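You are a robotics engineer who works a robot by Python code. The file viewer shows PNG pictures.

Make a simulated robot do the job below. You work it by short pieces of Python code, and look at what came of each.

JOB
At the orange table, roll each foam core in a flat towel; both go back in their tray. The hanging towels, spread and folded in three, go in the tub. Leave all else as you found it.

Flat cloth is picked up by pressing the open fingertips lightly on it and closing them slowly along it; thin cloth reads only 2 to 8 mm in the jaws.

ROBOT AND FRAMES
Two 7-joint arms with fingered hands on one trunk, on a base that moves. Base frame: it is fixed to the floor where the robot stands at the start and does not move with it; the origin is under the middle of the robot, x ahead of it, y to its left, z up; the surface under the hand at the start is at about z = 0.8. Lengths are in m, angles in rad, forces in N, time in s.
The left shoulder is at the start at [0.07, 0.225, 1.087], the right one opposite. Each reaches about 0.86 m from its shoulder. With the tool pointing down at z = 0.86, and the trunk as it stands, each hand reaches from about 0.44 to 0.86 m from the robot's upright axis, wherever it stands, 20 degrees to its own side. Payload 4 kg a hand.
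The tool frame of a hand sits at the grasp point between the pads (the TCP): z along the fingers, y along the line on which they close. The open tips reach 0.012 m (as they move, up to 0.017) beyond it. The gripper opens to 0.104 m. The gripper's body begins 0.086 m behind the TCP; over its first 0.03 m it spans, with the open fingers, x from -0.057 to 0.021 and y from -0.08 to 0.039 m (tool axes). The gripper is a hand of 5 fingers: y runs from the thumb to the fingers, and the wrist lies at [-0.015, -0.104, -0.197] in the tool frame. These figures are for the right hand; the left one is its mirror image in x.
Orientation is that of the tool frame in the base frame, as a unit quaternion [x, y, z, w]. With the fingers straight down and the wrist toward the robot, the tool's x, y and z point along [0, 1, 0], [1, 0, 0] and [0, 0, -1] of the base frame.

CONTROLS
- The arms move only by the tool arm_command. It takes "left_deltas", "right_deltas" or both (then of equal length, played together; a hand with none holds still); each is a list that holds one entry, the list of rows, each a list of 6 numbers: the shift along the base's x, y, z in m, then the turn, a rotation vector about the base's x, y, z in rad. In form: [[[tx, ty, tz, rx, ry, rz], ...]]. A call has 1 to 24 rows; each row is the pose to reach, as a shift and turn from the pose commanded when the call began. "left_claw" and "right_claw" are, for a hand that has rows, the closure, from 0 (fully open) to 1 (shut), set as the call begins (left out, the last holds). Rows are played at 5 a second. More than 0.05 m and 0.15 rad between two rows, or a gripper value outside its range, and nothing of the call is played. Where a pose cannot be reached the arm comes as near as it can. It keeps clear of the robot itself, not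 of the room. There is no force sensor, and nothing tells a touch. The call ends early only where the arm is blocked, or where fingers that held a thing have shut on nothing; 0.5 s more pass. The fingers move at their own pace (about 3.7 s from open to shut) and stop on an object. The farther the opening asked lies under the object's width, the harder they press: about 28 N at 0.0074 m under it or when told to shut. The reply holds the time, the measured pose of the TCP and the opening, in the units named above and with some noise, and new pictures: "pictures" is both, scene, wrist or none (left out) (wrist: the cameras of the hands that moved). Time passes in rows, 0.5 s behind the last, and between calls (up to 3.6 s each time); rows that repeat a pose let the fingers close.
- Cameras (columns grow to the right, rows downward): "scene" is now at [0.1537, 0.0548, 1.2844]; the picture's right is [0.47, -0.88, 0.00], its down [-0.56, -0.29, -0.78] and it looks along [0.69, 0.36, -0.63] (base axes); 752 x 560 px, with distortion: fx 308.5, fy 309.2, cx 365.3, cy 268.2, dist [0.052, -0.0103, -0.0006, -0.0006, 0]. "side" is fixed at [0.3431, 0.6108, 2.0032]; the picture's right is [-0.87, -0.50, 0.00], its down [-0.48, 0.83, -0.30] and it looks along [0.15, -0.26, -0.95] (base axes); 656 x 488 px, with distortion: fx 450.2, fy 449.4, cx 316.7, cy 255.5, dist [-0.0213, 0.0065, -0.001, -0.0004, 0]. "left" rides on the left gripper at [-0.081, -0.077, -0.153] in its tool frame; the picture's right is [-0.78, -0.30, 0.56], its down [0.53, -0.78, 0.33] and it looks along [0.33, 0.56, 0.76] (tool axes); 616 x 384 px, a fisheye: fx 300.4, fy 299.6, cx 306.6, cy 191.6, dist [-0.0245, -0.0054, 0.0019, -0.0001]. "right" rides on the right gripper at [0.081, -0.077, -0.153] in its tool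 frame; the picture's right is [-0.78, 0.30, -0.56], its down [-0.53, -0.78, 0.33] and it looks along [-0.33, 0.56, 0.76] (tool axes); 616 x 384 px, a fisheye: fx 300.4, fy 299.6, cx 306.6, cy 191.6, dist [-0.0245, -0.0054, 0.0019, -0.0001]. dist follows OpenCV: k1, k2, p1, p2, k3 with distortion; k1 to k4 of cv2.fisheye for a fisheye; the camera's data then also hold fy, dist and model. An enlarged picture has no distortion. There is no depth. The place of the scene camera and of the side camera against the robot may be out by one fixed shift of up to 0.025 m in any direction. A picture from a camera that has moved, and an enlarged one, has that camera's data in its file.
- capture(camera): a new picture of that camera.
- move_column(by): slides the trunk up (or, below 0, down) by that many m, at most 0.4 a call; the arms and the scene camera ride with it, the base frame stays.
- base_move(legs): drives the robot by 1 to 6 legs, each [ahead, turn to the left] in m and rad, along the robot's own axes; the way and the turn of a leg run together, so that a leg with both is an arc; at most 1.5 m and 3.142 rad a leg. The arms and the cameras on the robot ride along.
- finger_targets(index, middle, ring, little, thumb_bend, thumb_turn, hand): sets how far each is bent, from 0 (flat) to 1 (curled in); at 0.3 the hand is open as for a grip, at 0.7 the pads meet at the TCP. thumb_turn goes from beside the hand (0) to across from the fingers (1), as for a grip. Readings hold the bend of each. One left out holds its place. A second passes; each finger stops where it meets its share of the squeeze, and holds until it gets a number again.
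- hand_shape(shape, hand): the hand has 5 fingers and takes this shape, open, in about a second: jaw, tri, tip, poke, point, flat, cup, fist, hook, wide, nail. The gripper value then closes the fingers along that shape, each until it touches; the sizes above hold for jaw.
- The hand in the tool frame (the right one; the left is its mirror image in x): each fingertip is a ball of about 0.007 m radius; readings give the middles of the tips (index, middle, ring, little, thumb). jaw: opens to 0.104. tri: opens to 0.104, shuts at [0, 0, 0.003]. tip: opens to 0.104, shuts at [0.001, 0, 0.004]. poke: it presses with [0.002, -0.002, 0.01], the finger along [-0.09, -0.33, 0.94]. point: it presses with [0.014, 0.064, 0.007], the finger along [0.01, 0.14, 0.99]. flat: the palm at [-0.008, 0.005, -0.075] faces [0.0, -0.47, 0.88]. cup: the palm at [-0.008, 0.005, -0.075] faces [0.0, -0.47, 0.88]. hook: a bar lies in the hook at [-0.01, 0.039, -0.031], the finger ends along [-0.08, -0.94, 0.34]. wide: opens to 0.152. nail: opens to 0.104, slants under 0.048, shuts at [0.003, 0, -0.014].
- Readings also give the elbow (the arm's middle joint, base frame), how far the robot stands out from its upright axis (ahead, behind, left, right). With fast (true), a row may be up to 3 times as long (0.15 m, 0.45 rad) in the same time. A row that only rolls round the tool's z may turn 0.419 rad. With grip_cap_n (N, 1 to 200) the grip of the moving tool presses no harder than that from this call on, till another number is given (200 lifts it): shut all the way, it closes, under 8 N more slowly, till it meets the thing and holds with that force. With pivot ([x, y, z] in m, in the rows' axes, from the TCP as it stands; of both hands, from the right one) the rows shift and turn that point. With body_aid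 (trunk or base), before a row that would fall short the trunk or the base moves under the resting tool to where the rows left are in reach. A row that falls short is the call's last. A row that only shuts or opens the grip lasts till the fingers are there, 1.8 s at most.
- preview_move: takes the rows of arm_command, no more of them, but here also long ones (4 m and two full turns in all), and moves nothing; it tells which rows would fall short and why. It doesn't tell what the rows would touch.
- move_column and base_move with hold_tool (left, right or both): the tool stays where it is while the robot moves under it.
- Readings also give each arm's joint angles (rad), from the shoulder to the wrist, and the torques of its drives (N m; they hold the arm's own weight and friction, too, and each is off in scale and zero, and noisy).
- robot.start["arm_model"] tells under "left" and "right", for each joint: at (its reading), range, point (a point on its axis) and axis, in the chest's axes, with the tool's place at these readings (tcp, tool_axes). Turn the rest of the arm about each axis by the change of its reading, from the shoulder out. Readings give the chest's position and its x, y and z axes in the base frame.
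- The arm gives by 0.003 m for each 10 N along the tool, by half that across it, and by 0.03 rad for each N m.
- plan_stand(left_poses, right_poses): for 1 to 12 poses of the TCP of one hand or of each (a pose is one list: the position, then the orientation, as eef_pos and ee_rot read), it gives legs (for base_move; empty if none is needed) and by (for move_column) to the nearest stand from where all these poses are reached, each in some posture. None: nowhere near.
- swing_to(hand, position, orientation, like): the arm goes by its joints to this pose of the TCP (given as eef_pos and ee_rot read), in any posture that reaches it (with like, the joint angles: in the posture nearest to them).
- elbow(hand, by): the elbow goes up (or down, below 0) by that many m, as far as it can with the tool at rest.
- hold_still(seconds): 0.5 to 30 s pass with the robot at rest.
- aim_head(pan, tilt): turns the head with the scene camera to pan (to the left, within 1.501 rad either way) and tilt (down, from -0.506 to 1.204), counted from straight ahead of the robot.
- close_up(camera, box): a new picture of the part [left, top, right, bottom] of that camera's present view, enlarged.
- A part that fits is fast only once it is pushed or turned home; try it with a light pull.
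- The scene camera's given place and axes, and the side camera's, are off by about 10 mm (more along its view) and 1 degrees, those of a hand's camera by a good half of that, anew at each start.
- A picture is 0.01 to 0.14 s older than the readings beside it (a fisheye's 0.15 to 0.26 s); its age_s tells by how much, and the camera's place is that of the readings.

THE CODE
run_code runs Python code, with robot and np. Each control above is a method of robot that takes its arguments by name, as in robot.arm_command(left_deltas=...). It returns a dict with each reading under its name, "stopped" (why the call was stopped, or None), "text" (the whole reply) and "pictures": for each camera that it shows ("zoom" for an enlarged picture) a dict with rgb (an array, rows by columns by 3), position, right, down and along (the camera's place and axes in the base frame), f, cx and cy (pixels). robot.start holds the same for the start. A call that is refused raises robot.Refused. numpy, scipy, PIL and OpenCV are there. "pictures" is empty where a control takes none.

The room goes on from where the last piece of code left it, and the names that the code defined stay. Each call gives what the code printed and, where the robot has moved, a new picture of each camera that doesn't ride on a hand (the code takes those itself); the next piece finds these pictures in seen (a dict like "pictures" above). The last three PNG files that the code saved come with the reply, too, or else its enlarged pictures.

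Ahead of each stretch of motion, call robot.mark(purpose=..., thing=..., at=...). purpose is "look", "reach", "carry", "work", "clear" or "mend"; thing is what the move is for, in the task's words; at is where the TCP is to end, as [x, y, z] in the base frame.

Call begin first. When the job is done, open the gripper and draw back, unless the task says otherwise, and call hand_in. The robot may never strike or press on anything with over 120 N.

Request:
begin()

```text
The code runs in /workdir/runs/start0.
time_s: 0.0
left_eef_pos: [0.3913, 0.4131, 1.2865]
left_ee_rot: [0.708, 0.706, -0.001, -0.001]
left_opening: 0.1038
left_shape: jaw
left_bend: [0.3, 0.3, 0.3, 0.3, 0.3, 0.97]
left_fingertips: [[-0.0061, 0.0574, 0.003], [0.0108, 0.0593, 0.005], [0.0281, 0.0595, -0.0004], [0.0427, 0.0564, -0.0186], [0.0003, -0.0595, 0.0018]]
left_joint angles: [0.199, 2.227, 0.478, 1.497, 2.157, -1.557, 0.223]
left_joint torques: [4.37, 10.67, 4.69, -3.56, -0.13, 0.78, -0.01]
left_elbow: [0.046, 0.481, 1.295]
right_eef_pos: [0.4829, -0.0155, 1.3008]
right_ee_rot: [0.707, 0.707, -0.001, -0.001]
right_opening: 0.1038
right_shape: jaw
right_bend: [0.3, 0.3, 0.3, 0.3, 0.3, 0.97]
right_fingertips: [[0.0064, 0.0583, 0.0031], [-0.0119, 0.0593, 0.0045], [-0.0285, 0.0588, 0.0005], [-0.0433, 0.0575, -0.0196], [0.0006, -0.0593, 0.0015]]
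right_joint angles: [2.52, 0.22, -1.609, 1.206, -1.302, 1.703, -2.143]
right_joint torques: [11.44, 1.69, 2.88, -3.42, -0.57, -0.64, -0.01]
right_elbow: [0.26, -0.278, 1.352]
trunk travel left (down, up): [-0.582, 0.358]
robot x, y, heading: [-0.0014, -0.0027, 0.001]
stands out: [0.56, 0.27, 0.56, 0.35]
chest position: [0.0002, 0.0002, 1.0866]
chest axes: [[1.0, 0.0, -0.0001], [0.0, 1.0, -0.0002], [0.0001, 0.0002, 1.0]]
head pan, tilt: [0.485, 0.679]
at 0 s; pictures: scene, side
```

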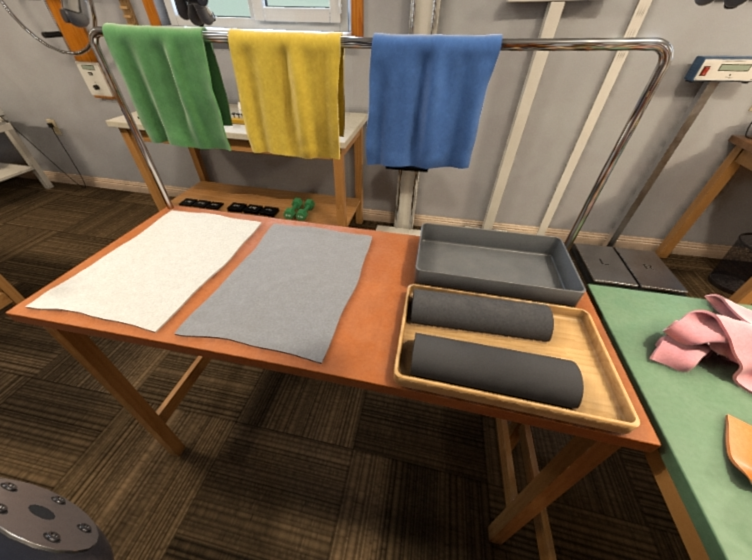

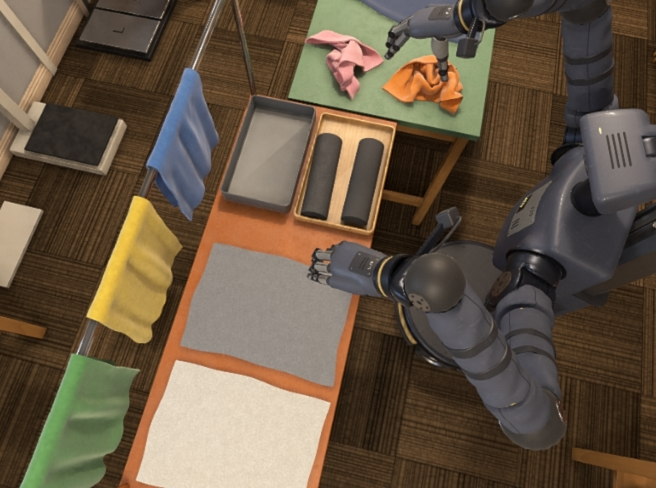

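```python
import json, cv2
from PIL import Image
S=robot.start
print(S.keys())
for k,v in S['pictures'].items():
    print(k,{a:(b if a!='rgb' else b.shape) for a,b in v.items()})
print(S['arm_model'])
print(S['text'])
def save(p,name,scale=1):
    im=Image.fromarray(p['rgb'] if isinstance(p,dict) else p)
    if scale!=1: im=im.resize((int(im.width*scale),int(im.height*scale)),Image.LANCZOS)
    im.save(name)
save(S['pictures']['scene'],'scene0.png',2)
save(S['pictures']['side'],'side0.png',2)
```

```text
dict_keys(['stopped', 'text', 'time_s', 'left_eef_pos', 'left_ee_rot', 'left_opening', 'left_shape', 'left_bend', 'left_fingertips', 'left_joint angles', 'left_joint torques', 'left_elbow', 'right_eef_pos', 'right_ee_rot', 'right_opening', 'right_shape', 'right_bend', 'right_fingertips', 'right_joint angles', 'right_joint torques', 'right_elbow', 'trunk travel left (down, up)', 'robot x, y, heading', 'stands out', 'chest position', 'chest axes', 'head pan, tilt', 'pictures', 'arm_model'])
scene {'position': array([0.1537, 0.0548, 1.2844]), 'right': array([ 4.664e-01, -8.846e-01,  1.000e-04]), 'down': array([-0.5551, -0.2927, -0.7786]), 'along': array([ 0.6888,  0.3631, -0.6275]), 'f': 308.5, 'cx': 365.3, 'cy': 268.2, 'fy': 309.2, 'dist': array([ 0.052 , -0.0103, -0.0006, -0.0006,  0.    ]), 'model': 'radial', 'age_s': 0.1, 'rgb': (560, 752, 3)}
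right {'position': array([0.4061, 0.0656, 1.4544]), 'right': array([ 0.296 , -0.776 ,  0.5569]), 'down': array([-0.777 , -0.5347, -0.3322]), 'along': array([ 0.5556, -0.3344, -0.7613]), 'f': 300.4, 'cx': 306.6, 'cy': 191.6, 'fy': 299.6, 'dist': array([-0.0245, -0.0054,  0.0019, -0.0001]), 'model': 'fisheye', 'age_s': 0.21, 'rgb': (384, 616, 3)}
left {'position': array([0.3149, 0.3315, 1.4387]), 'right': array([-0.2971, -0.7758, -0.5566]), 'down': array([-0.7764,  0.5356, -0.3322]), 'along': array([ 0.5559,  0.3334, -0.7614]), 'f': 300.4, 'cx': 306.6, 'cy': 191.6, 'fy': 299.6, 'dist': array([-0.0245, -0.0054,  0.0019, -0.0001]), 'model': 'fisheye', 'age_s': 0.209, 'rgb': (384, 616, 3)}
side {'position': array([0.3431, 0.6108, 2.0032]), 'right': array([-0.8669, -0.4984,  0.    ]), 'down': array([-0.4752,  0.8265, -0.3016]), 'along': array([ 0.1503, -0.2615, -0.9534]), 'f': 450.2, 'cx': 316.7, 'cy': 255.5, 'fy': 449.4, 'dist': array([-0.0213,  0.0065, -0.001 , -0.0004,  0.    ]), 'model': 'radial', 'age_s': 0.101, 'rgb': (488, 656, 3)}
{'left': {'at': [0.19844, 2.22721, 0.47822, 1.49802, 2.15775, -1.55648, 0.2234], 'range': [[-1.15192, 2.96706], [-0.40143, 2.56563], [-2.56563, 2.56563], [0.03491, 2.51327], [-2.86234, 2.86234], [-2.00713, 2.00713], [-3.00197, 3.00197]], 'point': [[0.0699, 0.1548, 0.0001], [0.0699, 0.2248, 0.0001], [0.0579, 0.3032, 0.0593], [0.0461, 0.4806, 0.2082], [0.1206, 0.4747, 0.2764], [0.2867, 0.4278, 0.3975], [0.3197, 0.4278, 0.3536]], 'axis': [[0.0, -1.0, -0.0002], [0.9803, 0.0, 0.1974], [0.1204, -0.7921, -0.5984], [0.5899, 0.5419, -0.5987], [-0.7876, 0.2225, -0.5746], [-0.1783, -0.9749, -0.1332], [-0.601, 0.0008, 0.7992]], 'slides': [False, False, False, False, False, False, False], 'tcp': [0.3909, 0.4127, 0.2002], 'tool_axes': [[0.0013, 1.0, 0.0],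 [1.0, -0.0013, -0.001], [-0.001, 0.0, -1.0]]}, 'right': {'at': [2.52078, 0.22078, -1.60884, 1.20655, -1.30236, 1.70362, -2.14379], 'range': [[-1.15192, 2.96706], [-0.40143, 2.56563], [-2.56563, 2.56563], [0.03491, 2.51327], [-2.86234, 2.86234], [-2.00713, 2.00713], [-3.00197, 3.00197]], 'point': [[0.0699, -0.1552, 0.0], [0.0699, -0.2252, 0.0], [0.126, -0.2469, 0.0786], [0.2603, -0.278, 0.2651], [0.3045, -0.2064, 0.3213], [0.3782, -0.0308, 0.4117], [0.4113, -0.0308, 0.3677]], 'axis': [[0.0, -1.0, -0.0002], [0.8135, 0.0001, -0.5816], [0.5675, -0.2191, 0.7937], [-0.8081, 0.037, 0.5879], [0.3499, 0.833, 0.4286], [-0.6713, 0.5421, -0.5055], [0.6013, -0.0004, -0.799]], 'slides': [False, False, False, False, False, False, False], 'tcp': [0.4826, -0.0159, 0.2144], 'tool_axes': [[0.0003, 1.0, -0.0003], [1.0, -0.0003, -0.0006], [-0.0006, -0.0003, -1.0]]}}
time_s: 0.0
left_eef_pos: [0.3913, 0.4131, 1.2865]
left_ee_rot: [0.708, 0.706, -0.001, -0.001]
left_opening: 0.1038
left_shape: jaw
left_bend: [0.3, 0.3, 0.3, 0.3, 0.3, 0.97]
left_fingertips: [[-0.0061, 0.0574, 0.003], [0.0108, 0.0593, 0.005], [0.0281, 0.0595, -0.0004], [0.0427, 0.0564, -0.0186], [0.0003, -0.0595, 0.0018]]
left_joint angles: [0.199, 2.227, 0.478, 1.497, 2.157, -1.557, 0.223]
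left_joint torques: [4.37, 10.67, 4.69, -3.56, -0.13, 0.78, -0.01]
left_elbow: [0.046, 0.481, 1.295]
right_eef_pos: [0.4829, -0.0155, 1.3008]
right_ee_rot: [0.707, 0.707, -0.001, -0.001]
right_opening: 0.1038
right_shape: jaw
right_bend: [0.3, 0.3, 0.3, 0.3, 0.3, 0.97]
right_fingertips: [[0.0064, 0.0583, 0.0031], [-0.0119, 0.0593, 0.0045], [-0.0285, 0.0588, 0.0005], [-0.0433, 0.0575, -0.0196], [0.0006, -0.0593, 0.0015]]
right_joint angles: [2.52, 0.22, -1.609, 1.206, -1.302, 1.703, -2.143]
right_joint torques: [11.44, 1.69, 2.88, -3.42, -0.57, -0.64, -0.01]
right_elbow: [0.26, -0.278, 1.352]
trunk travel left (down, up): [-0.582, 0.358]
robot x, y, heading: [-0.0014, -0.0027, 0.001]
stands out: [0.56, 0.27, 0.56, 0.35]
chest position: [0.0002, 0.0002, 1.0866]
chest axes: [[1.0, 0.0, -0.0001], [0.0, 1.0, -0.0002], [0.0001, 0.0002, 1.0]]
head pan, tilt: [0.485, 0.679]
at 0 s; pictures: scene0.png, side0.png
```

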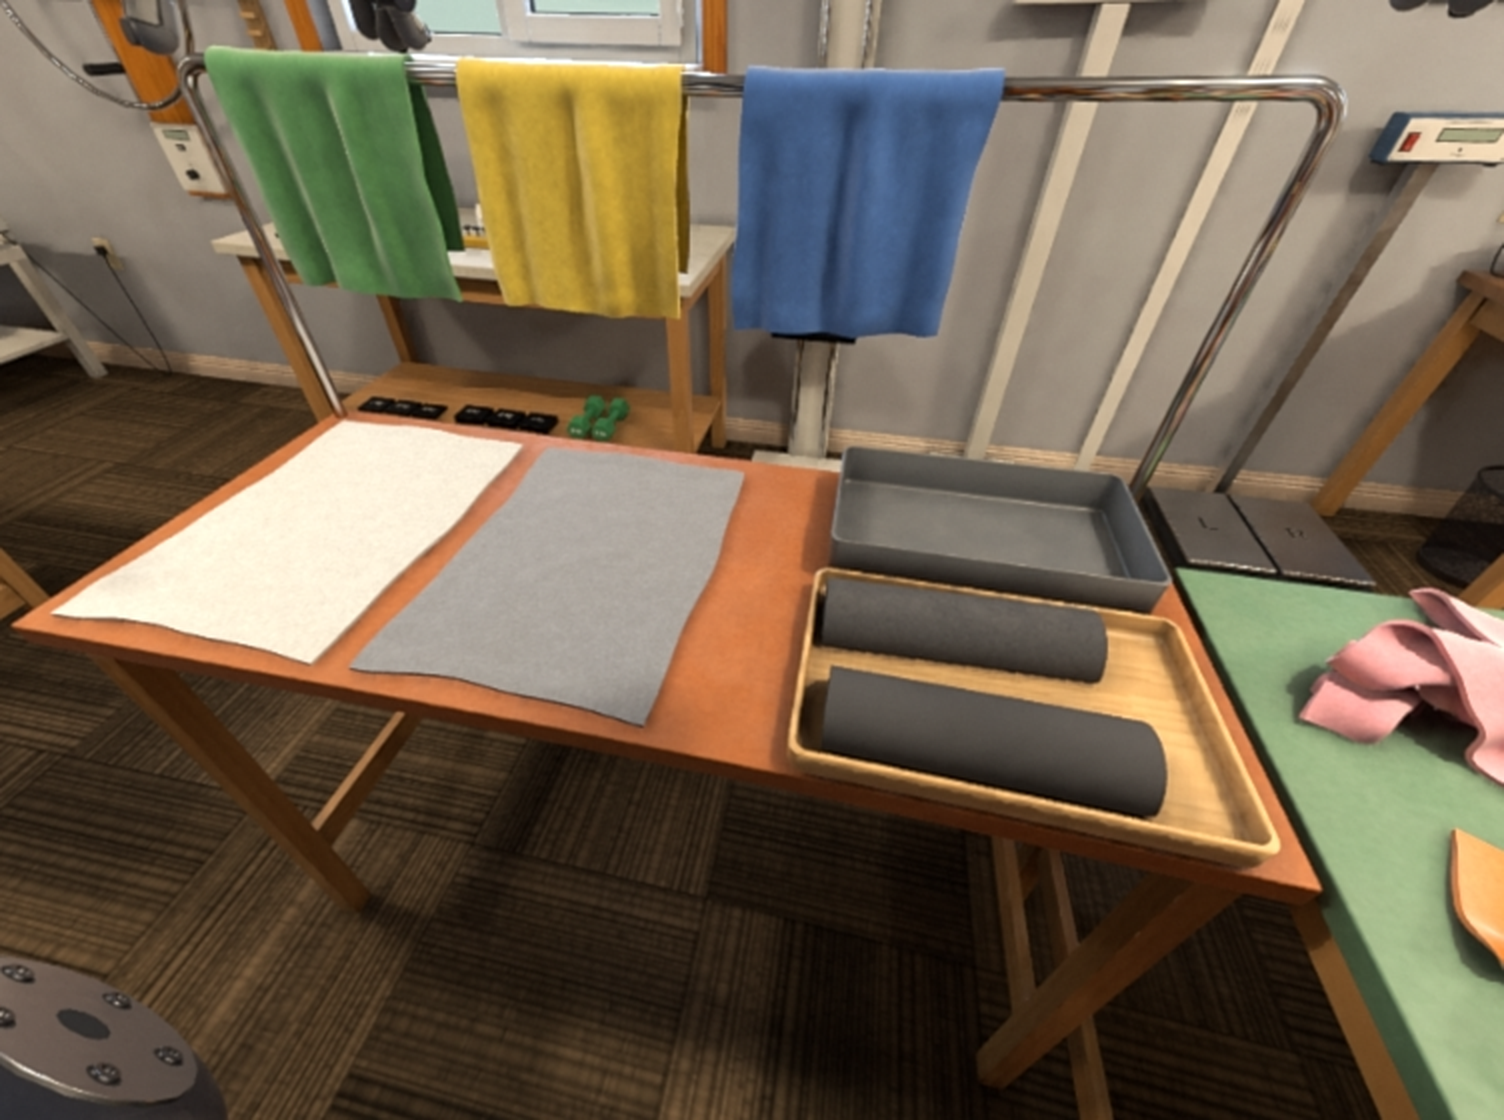

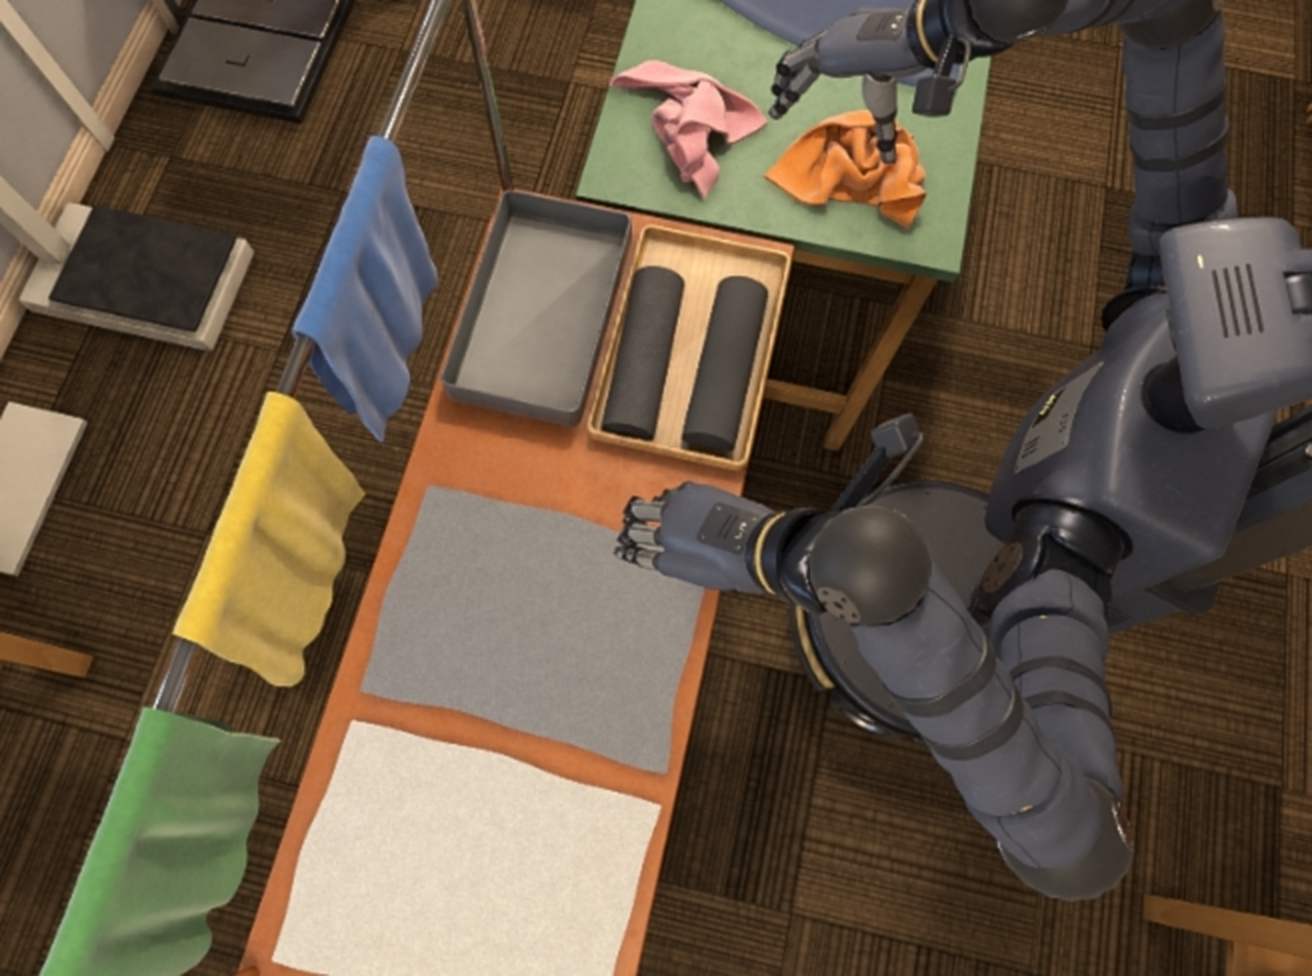

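```python
from scipy.spatial.transform import Rotation as Rot
def ray(p,u,v):
    K=np.array([[p['f'],0,p['cx']],[0,p.get('fy',p['f']),p['cy']],[0,0,1.]])
    pt=np.array([[[u,v]]],float)
    d=p.get('dist',None)
    if d is None or p.get('model') in (None,'pinhole'):
        x=(u-p['cx'])/p['f']; y=(v-p['cy'])/p.get('fy',p['f'])
    elif p['model']=='fisheye':
        x,y=cv2.fisheye.undistortPoints(pt,K,np.array(d,float))[0,0]
    else:
        x,y=cv2.undistortPointsIter(pt,K,np.array(d,float),None,None,(3,50,1e-9))[0,0]
    r=np.array(p['right'])*x+np.array(p['down'])*y+np.array(p['along'])
    return np.array(p['position'],float),r/np.linalg.norm(r)
def onz(p,u,v,z):
    o,r=ray(p,u,v); return o+r*(z-o[2])/r[2]
def tri(*obs):
    A=np.zeros((3,3));b=np.zeros(3);rs=[]
    for p,u,v in obs:
        o,r=ray(p,u,v);M=np.eye(3)-np.outer(r,r);A+=M;b+=M@o;rs.append((o,M))
    X=np.linalg.solve(A,b)
    return X,max(np.linalg.norm(M@(X-o)) for o,M in rs)
def proj(p,X):
    X=np.atleast_2d(np.array(X,float))-np.array(p['position'])
    c=np.stack([X@np.array(p['right']),X@np.array(p['down']),X@np.array(p['along'])],1)
    K=np.array([[p['f'],0,p['cx']],[0,p.get('fy',p['f']),p['cy']],[0,0,1.]])
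    d=p.get('dist',None)
    if d is None or p.get('model') in (None,'pinhole'):
        return (c[:,:2]/c[:,2:])*[K[0,0],K[1,1]]+K[:2,2]
    if p['model']=='fisheye':
        return cv2.fisheye.projectPoints(c[None],np.zeros(3),np.zeros(3),K,np.array(d,float))[0][0]
    return cv2.projectPoints(c,np.zeros(3),np.zeros(3),K,np.array(d,float))[0][:,0]
np.set_printoptions(precision=4,suppress=True,linewidth=150)
sc=S['pictures']['scene'];sd=S['pictures']['side']
pts={'grey far right':((744,472),(428,487)),'grey far left':((546,448),(361,691)),'grey near left':((352,667),(668,772)),
'white far right':((524,444),(353,720)),'white near right':((311,661),(661,804)),'white far left':((343,420),(272,960)),
'table near right':((1322,889),(795,245)),
'blue top right':((1004,70),(375,138)),'blue top left':((747,68),(296,330)),
'yellow top right':((683,65),(270,393)),'yellow top left':((458,59),(175,634)),'green top right':((408,55),(143,708)),
'blue bottom right':((938,335),(437,277)),'blue bottom left':((735,328),(383,442)),
'yellow br':((680,318),(365,494)),'green br':((461,300),(279,740))}
for k,(a,b) in pts.items():
    X,e=tri((sc,a[0]/2-.25,a[1]/2-.25),(sd,b[0]/2-.25,b[1]/2-.25)); print(k,X,round(e,4))
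```

```text
grey far right [0.8082 0.3885 0.8051] 0.009
grey far left [0.7245 0.6721 0.8094] 0.0075
grey near left [0.3252 0.5624 0.8074] 0.0063
white far right [0.7136 0.7067 0.8111] 0.0098
white near right [0.3129 0.6015 0.8087] 0.0054
white far left [0.6334 0.9903 0.8156] 0.0093
table near right [ 0.5344 -0.2286  0.7906] 0.0019
blue top right [0.8967 0.1764 1.2453] 0.0098
blue top left [0.8317 0.4011 1.2492] 0.0065
yellow top right [0.8146 0.4649 1.2502] 0.0082
yellow top left [0.7458 0.6892 1.2528] 0.0041
green top right [0.7323 0.7495 1.2538] 0.0071
blue bottom right [0.8767 0.1809 1.0112] 0.012
blue bottom left [0.8095 0.4039 1.0056] 0.0086
yellow br [0.788  0.4693 1.013 ] 0.0095
green br [0.7081 0.7474 1.0134] 0.0087
at 0 s; pictures: none, as the robot has not moved
```

```python
save(S['pictures']['left'],'l0.png',2)
save(S['pictures']['right'],'r0.png',2)
```

```text
at 0 s; pictures: l0.png, r0.png
```

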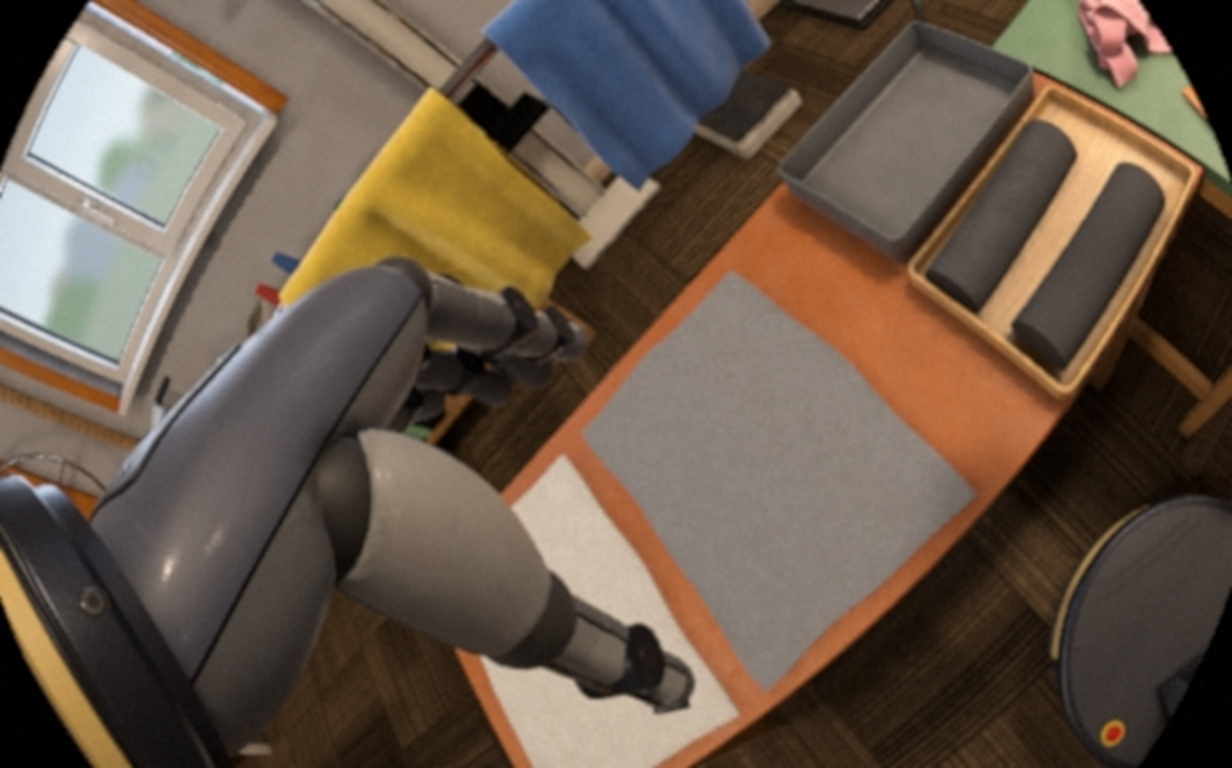

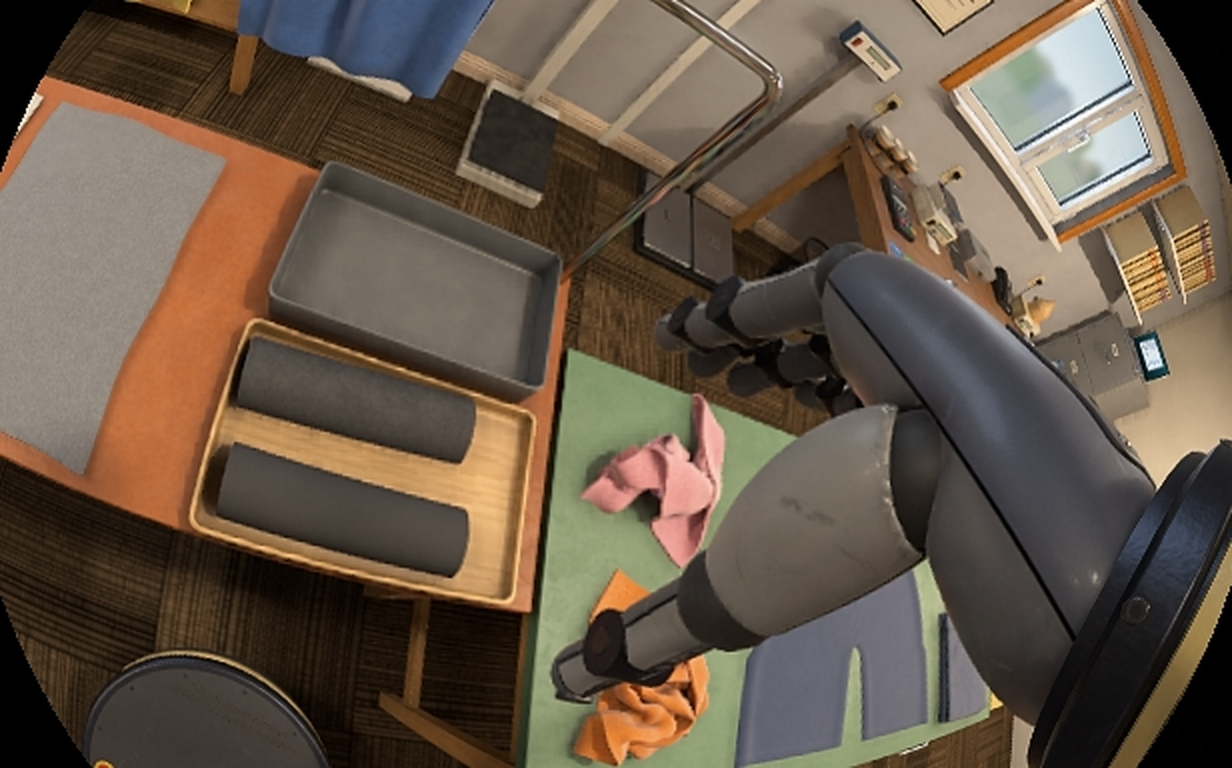

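```python
r=robot.close_up(camera='side',box=[200,80,420,250]); z_side_tray=r['pictures']['zoom']; save(z_side_tray,'a.png')
print({k:(v if k!='rgb' else v.shape) for k,v in z_side_tray.items()}, r['time_s'] if 'time_s' in r else r.keys())
r=robot.close_up(camera='scene',box=[380,205,680,455]); z_sc_tray=r['pictures']['zoom']; save(z_sc_tray,'b.png')
r=robot.close_up(camera='scene',box=[80,0,520,200]); z_sc_rail=r['pictures']['zoom']; save(z_sc_rail,'c.png')
print(r['text'])
```

```text
{'position': array([0.3431, 0.6108, 2.0032]), 'right': array([-0.8669, -0.4984,  0.    ]), 'down': array([-0.4752,  0.8265, -0.3016]), 'along': array([ 0.1503, -0.2615, -0.9534]), 'f': 1287.8, 'cx': 347.0, 'cy': 504.4, 'age_s': 0.101, 'rgb': (489, 656, 3)} dict_keys(['stopped', 'text', '2.86 times; it has an f, cx and cy of its own', 'pictures'])
1.76 times; it has an f, cx and cy of its own
at 0 s; pictures: a.png, b.png, c.png
```

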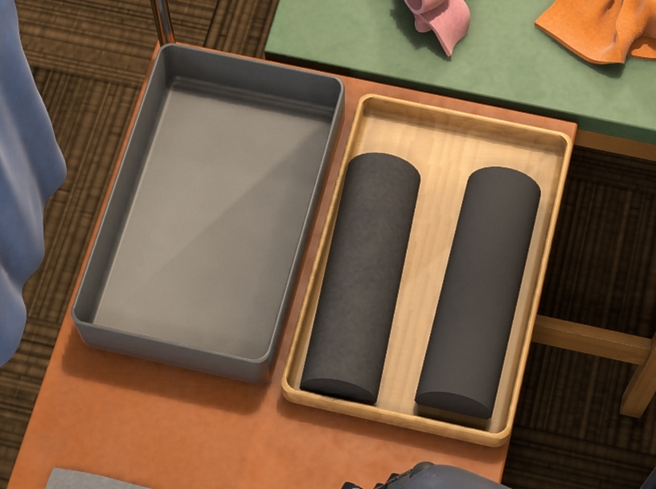

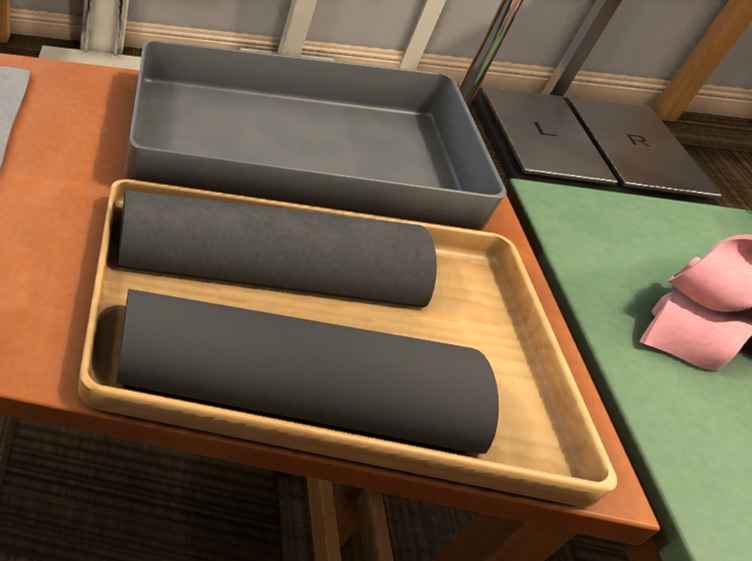

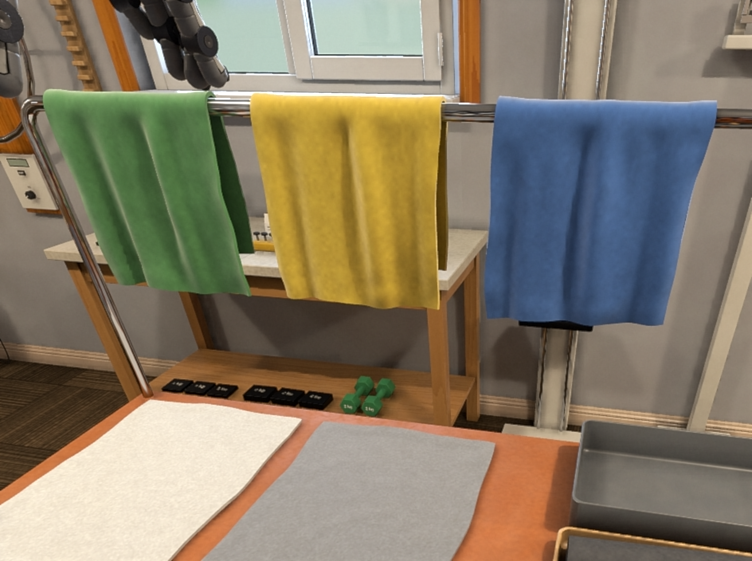

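```python
Z={}
for nm,cam,box in [('sd1','side',[150,220,390,400]),('sd2','side',[110,330,350,488]),('sc1','scene',[0,180,280,390]),('sc2','scene',[150,190,410,385]),('l1','left',[250,115,510,365]),('r1','right',[0,30,300,320])]:
    Z[nm]=robot.close_up(camera=cam,box=box)['pictures']['zoom']; print(nm,Z[nm]['rgb'].shape,Z[nm]['f'])
save(Z['sd1'],'a.png',2);save(Z['sc2'],'b.png',2);save(Z['l1'],'c.png',2)
```

```text
sd1 (489, 656, 3) 1214.3
sd2 (489, 656, 3) 1219.5
sc1 (561, 752, 3) 834.0
sc2 (561, 752, 3) 894.8
l1 (616, 616, 3) 513.5
r1 (616, 616, 3) 143.6
at 0 s; pictures: a.png, b.png, c.png
```

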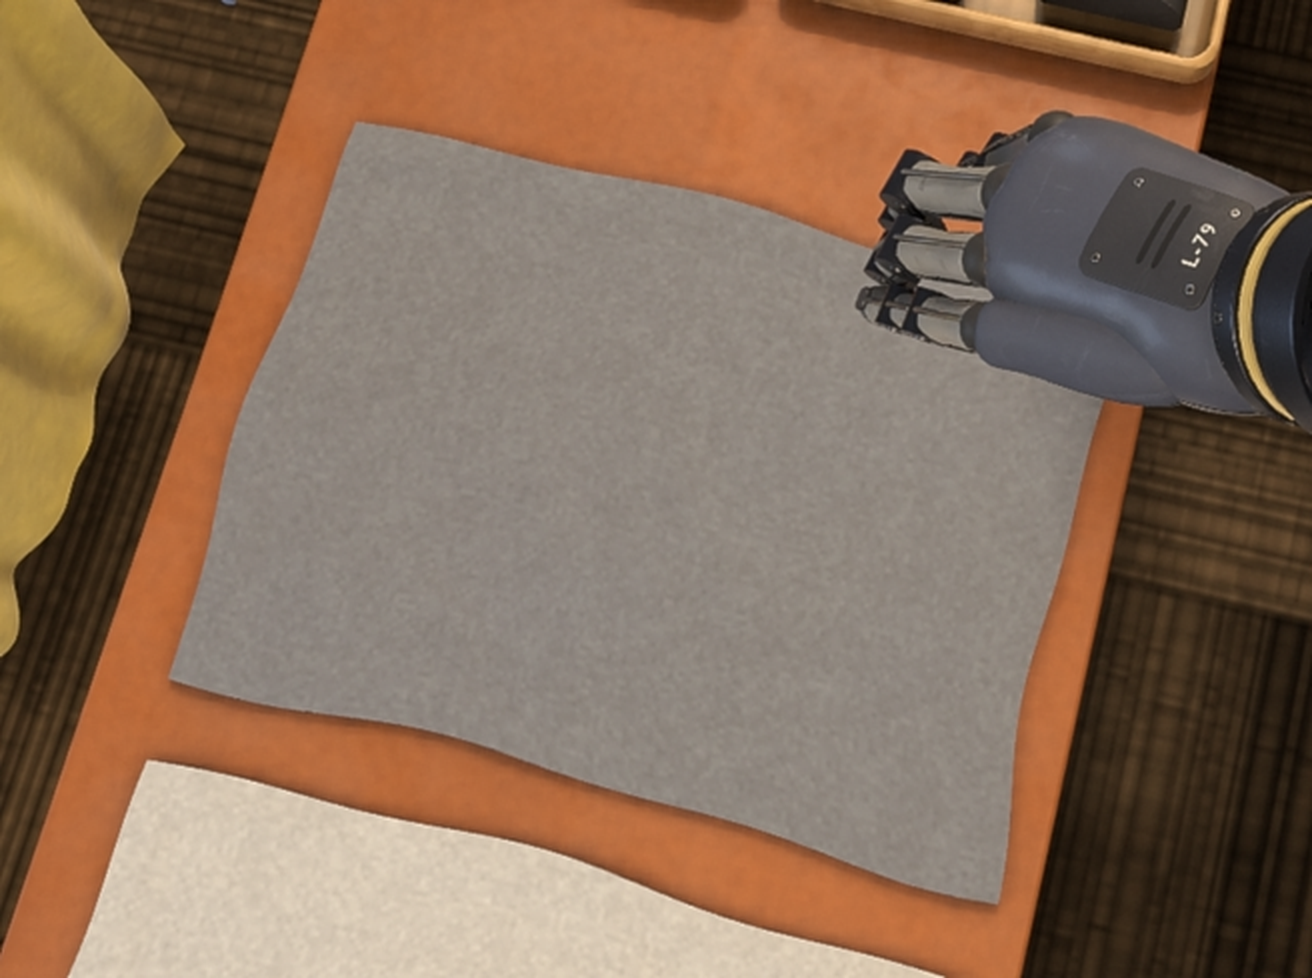

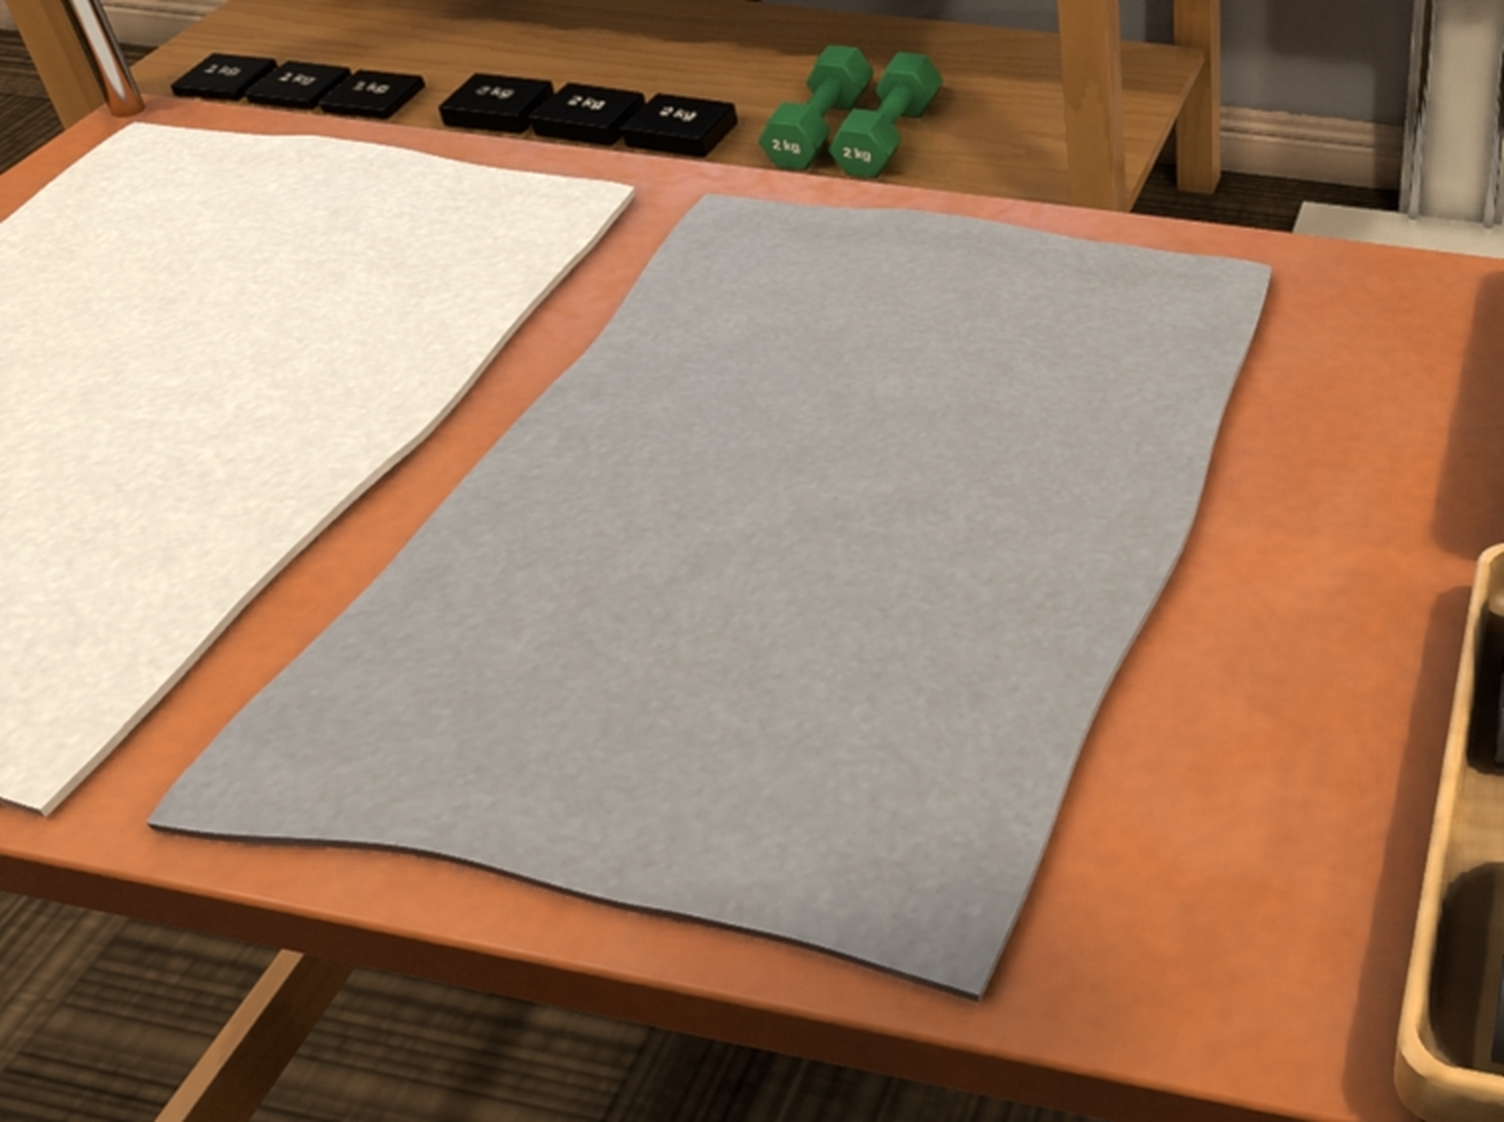

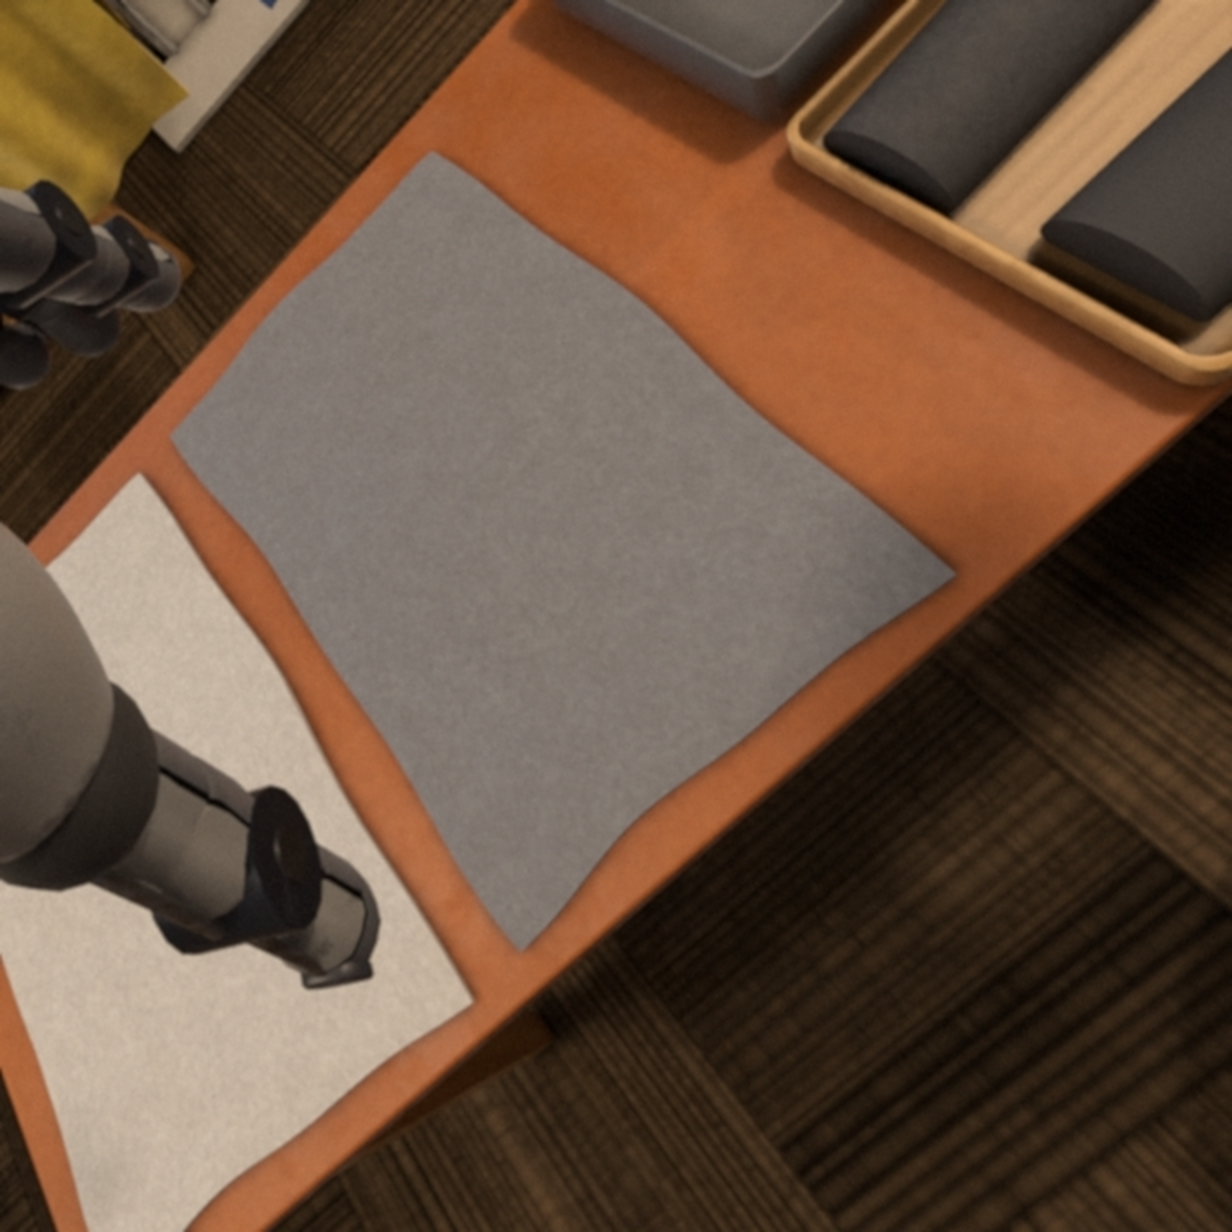

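```python
from scipy.optimize import least_squares
CAL={k:np.zeros(6) for k in ['scene','side','left','right']}
def cal(p,name,c=None):
    c=CAL[name] if c is None else c
    Rm=np.stack([p['right'],p['down'],p['along']],1).astype(float)
    U,_,Vt=np.linalg.svd(Rm);Rm=U@Vt
    q=dict(p);q['position']=np.array(p['position'])+Rm@c[:3]
    R2=Rm@Rot.from_rotvec(c[3:]).as_matrix()
    q['right'],q['down'],q['along']=R2[:,0],R2[:,1],R2[:,2]
    return q
l0=S['pictures']['left'];r0=S['pictures']['right']
OBS=[] # name, cam, pic, u,v, sigma
def add(cam,pic,d,sig,scale=2):
    for k,(u,v) in d.items(): OBS.append((k,cam,pic,(u+.5)/scale-.5,(v+.5)/scale-.5,sig))
add('side',Z['sd1'],dict(gFR=(356,122),gFL=(169,679),gNL=(999,903),wFR=(147,759),yBR=(186,145)),0.8)
add('scene',Z['sc2'],dict(gFR=(1271,265),gFL=(707,194),gNL=(148,823),gNR=(978,996),wFR=(634,186),wNR=(43,809),wFL=(134,123)),0.8)
add('left',Z['l1'],dict(gFR=(433,151),gFL=(169,437),gNL=(523,953),gNR=(958,575),wFR=(140,472),wNR=(474,1001),yBR=(189,96)),0.8)
add('side',sd,dict(wNR=(661,804),wFL=(272,960),tNR=(795,245),grn=(577,194),bBL=(383,442),bBR=(437,277),gBR=(279,740)),0.8)
add('scene',sc,dict(tNR=(1322,889),grn=(1177,568),bBL=(735,328),bBR=(938,335),yBR=(680,318),gBR=(461,300)),0.8)
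add('left',l0,dict(bBL=(640,189),bBR=(771,43)),1.0)
add('right',r0,dict(gFR=(226,158),gFL=(62,102),gNR=(83,474),wFR=(42,96),tNR=(531,611),grn=(570,349),bBR=(432,99)),0.8)
def bundle(OBS,planar,extra=None):
    names=sorted({o[0] for o in OBS}); cams=list(CAL)
    X0=[tri(*[(o[2],o[3],o[4]) for o in OBS if o[0]==n])[0] for n in names]
    def res(x):
        cs={k:x[6*i:6*i+6] for i,k in enumerate(cams)}; zt=x[24]; P=dict(zip(names,x[25:].reshape(-1,3)))
        r=[]
        for n,cam,pic,u,v,s in OBS: r+=list((proj(cal(pic,cam,cs[cam]),P[n])[0]-[u,v])/s)
        for k in cams:
            f=1 if k in('scene','side') else 0.55
            r+=list(cs[k][:3]/(np.array([0.007,0.007,0.010])*f))+list(cs[k][3:]/(0.011*f))
        for n,dz in planar.items():
            if n in P: r.append((P[n][2]-zt-dz)/0.0007)
        if extra: r+=list(extra(cs,zt,P))
        return np.array(r)
    sol=least_squares(res,np.r_[np.zeros(24),0.8,np.ravel(X0)],loss='soft_l1',f_scale=1.5,x_scale=0.01)
    x=sol.x; cov=np.linalg.pinv(sol.jac.T@sol.jac)
    return {k:x[6*i:6*i+6] for i,k in enumerate(cams)},x[24],dict(zip(names,x[25:].reshape(-1,3))),sol,np.sqrt(np.diag(cov))
planar={n:0.003 for n in ['gFR','gFL','gNL','gNR','wFR','wNR','wFL']};planar['tNR']=0
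cs,zt,P,sol,sg=bundle(OBS,planar)
print(cs,zt,sg[24]);print(P);print(sol.fun[:2*len(OBS)].reshape(-1,2).T)
```

```text
{'scene': array([-0.0042, -0.0186, -0.0072, -0.0118, -0.0052, -0.0087]), 'side': array([ 0.001 , -0.005 , -0.0185,  0.0021, -0.0031,  0.0076]), 'left': array([ 0.001 , -0.0007,  0.0033, -0.0012, -0.0029,  0.0031]), 'right': array([-0.0025,  0.0025,  0.0039, -0.0029,  0.003 , -0.0059])} 0.8147586920672814 0.012388010962397415
{'bBL': array([0.81  , 0.4066, 1.0204]), 'bBR': array([0.8774, 0.183 , 1.0284]), 'gBR': array([0.7099, 0.7524, 1.0231]), 'gFL': array([0.7293, 0.6764, 0.8176]), 'gFR': array([0.8092, 0.3898, 0.818 ]), 'gNL': array([0.3245, 0.5682, 0.8178]), 'gNR': array([0.4035, 0.2825, 0.8176]), 'grn': array([ 0.8766, -0.1382,  0.8134]), 'tNR': array([ 0.5333, -0.2219,  0.8147]), 'wFL': array([0.6365, 0.9994, 0.8177]), 'wFR': array([0.7165, 0.7133, 0.8179]), 'wNR': array([0.3117, 0.6052, 0.8177]), 'yBR': array([0.7863, 0.4734, 1.0275])}
[[-0.1007  0.0322 -0.067  -0.0417 -0.125   0.2616 -0.4824 -0.2217  0.0047  0.2795  0.2223  0.0399 -0.5873  0.5461 -0.2072  0.0379 -0.6037  0.1681
   0.5031  0.3469  0.363  -0.1965  0.3051  0.001   0.0745 -0.0067  0.5364  0.278   0.205  -0.7672 -1.5569 -0.0161 -0.1626  0.3224  0.613   0.0507
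  -0.1217  0.9013 -0.7123  0.0241 -0.3311]
 [ 0.1769 -0.0836 -0.1375 -0.0206  0.2012  0.3805 -0.2741  0.3052 -0.3581  0.2606 -0.2244 -0.2854  0.2253 -0.3399 -0.3754  0.0322  0.6256  0.2133
  -0.7379  0.6598  0.1243  0.4259  0.3949 -0.5861 -2.9428 -0.0143 -0.2701  0.2222 -0.1552  0.7056  0.1076  0.0085  1.1081  0.0006  0.6129 -0.3089
   1.0486  0.4712  0.0465 -0.7588 -0.5348]]
at 0 s; pictures: none, as the robot has not moved
```

```python
CAL.update(cs); ZT=zt
from PIL import ImageDraw
a=onz(cal(sc,'scene'),13/2,627/2,ZT); b=P['tNR']; print(a,b,np.degrees(np.arctan2(*(b-a)[:2]*[1,-1])))
TH=np.arctan2(*(b-a)[:2]*[1,-1])
RT=Rot.from_rotvec([0,0,TH]).as_matrix()
def T2B(p): return np.array(p,float)@RT.T
def B2T(p): return np.array(p,float)@RT
def top(p,name,z,ur=(0.38,0.98),vr=(-0.45,0.9),ppm=1100,grid=0.05,fn=None,raw=False):
    q=p if raw else cal(p,name)
    H=int((ur[1]-ur[0])*ppm);W=int((vr[1]-vr[0])*ppm)
    uu,vv=np.meshgrid(ur[1]-(np.arange(H)+.5)/ppm,vr[1]-(np.arange(W)+.5)/ppm,indexing='ij')
    X=T2B(np.stack([uu.ravel(),vv.ravel(),np.full(H*W,z)],1))
    px=fproj(q,X).reshape(H,W,2).astype(np.float32)
    im=Image.fromarray(cv2.remap(q['rgb'],px[...,0],px[...,1],cv2.INTER_CUBIC))
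    d=ImageDraw.Draw(im,'RGBA')
    for u in np.arange(np.ceil(ur[0]/grid)*grid,ur[1],grid):
        y=(ur[1]-u)*ppm; d.line([(0,y),(W,y)],fill=(0,255,255,70)); d.text((2,y-11),'%.2f'%u,fill=(255,255,0,255))
    for v in np.arange(np.ceil(vr[0]/grid)*grid,vr[1],grid):
        x=(vr[1]-v)*ppm; d.line([(x,0),(x,H)],fill=(0,255,255,70)); d.text((x+2,2),'%.2f'%v,fill=(255,255,0,255))
    if fn: im.save(fn)
    return im
def fproj(p,X):
    X=np.atleast_2d(np.array(X,float))-np.array(p['position'])
    c=np.stack([X@np.array(p['right']),X@np.array(p['down']),X@np.array(p['along'])],1)
    d=p.get('dist',None);f=np.array([p['f'],p.get('fy',p['f'])]);cc=np.array([p['cx'],p['cy']])
    if d is not None and p.get('model')=='fisheye':
        rr=np.hypot(c[:,0],c[:,1])+1e-12;t=np.arctan2(rr,c[:,2]);td=t*(1+d[0]*t**2+d[1]*t**4+d[2]*t**6+d[3]*t**8)
        o=c[:,:2]*(td/rr)[:,None]*f+cc;o[t>1.5]=-1e4;return o
    xy=c[:,:2]/np.maximum(c[:,2:],1e-6)
    if d is None: return np.clip(xy*f+cc,-1e4,1e4)
    x,y=xy.T;r2=x*x+y*y;k=1+d[0]*r2+d[1]*r2**2+d[4]*r2**3
    o=np.stack([x*k+2*d[2]*x*y+d[3]*(r2+2*x*x),y*k+d[2]*(r2+2*y*y)+2*d[3]*x*y],1)*f+cc;o[r2>3.2]=-1e4;return o
for k,v in P.items(): print(k,B2T(v))
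top(sd,'side',ZT,fn='a.png');top(sc,'scene',ZT,fn='b.png');top(r0,'right',ZT+0.03,ur=(0.4,0.95),vr=(-0.42,0.15),ppm=1600,fn='c.png')
```

```text
[0.2066 0.9069 0.8148] [ 0.5333 -0.2219  0.8147] 16.142227009306954
bBL [0.8911 0.1653 1.0204]
bBR [ 0.8937 -0.0682  1.0284]
gBR [0.8911 0.5254 1.0231]
gFL [0.8886 0.447  0.8176]
gFR [0.8856 0.1495 0.818 ]
gNL [0.4697 0.4556 0.8178]
gNR [0.4661 0.1592 0.8176]
grn [ 0.8036 -0.3764  0.8134]
tNR [ 0.4506 -0.3615  0.8147]
wFL [0.8893 0.783  0.8177]
wFR [0.8866 0.4859 0.8179]
wNR [0.4677 0.4947 0.8177]
yBR [0.8869 0.2361 1.0275]
at 0 s; pictures: a.png, b.png, c.png
```

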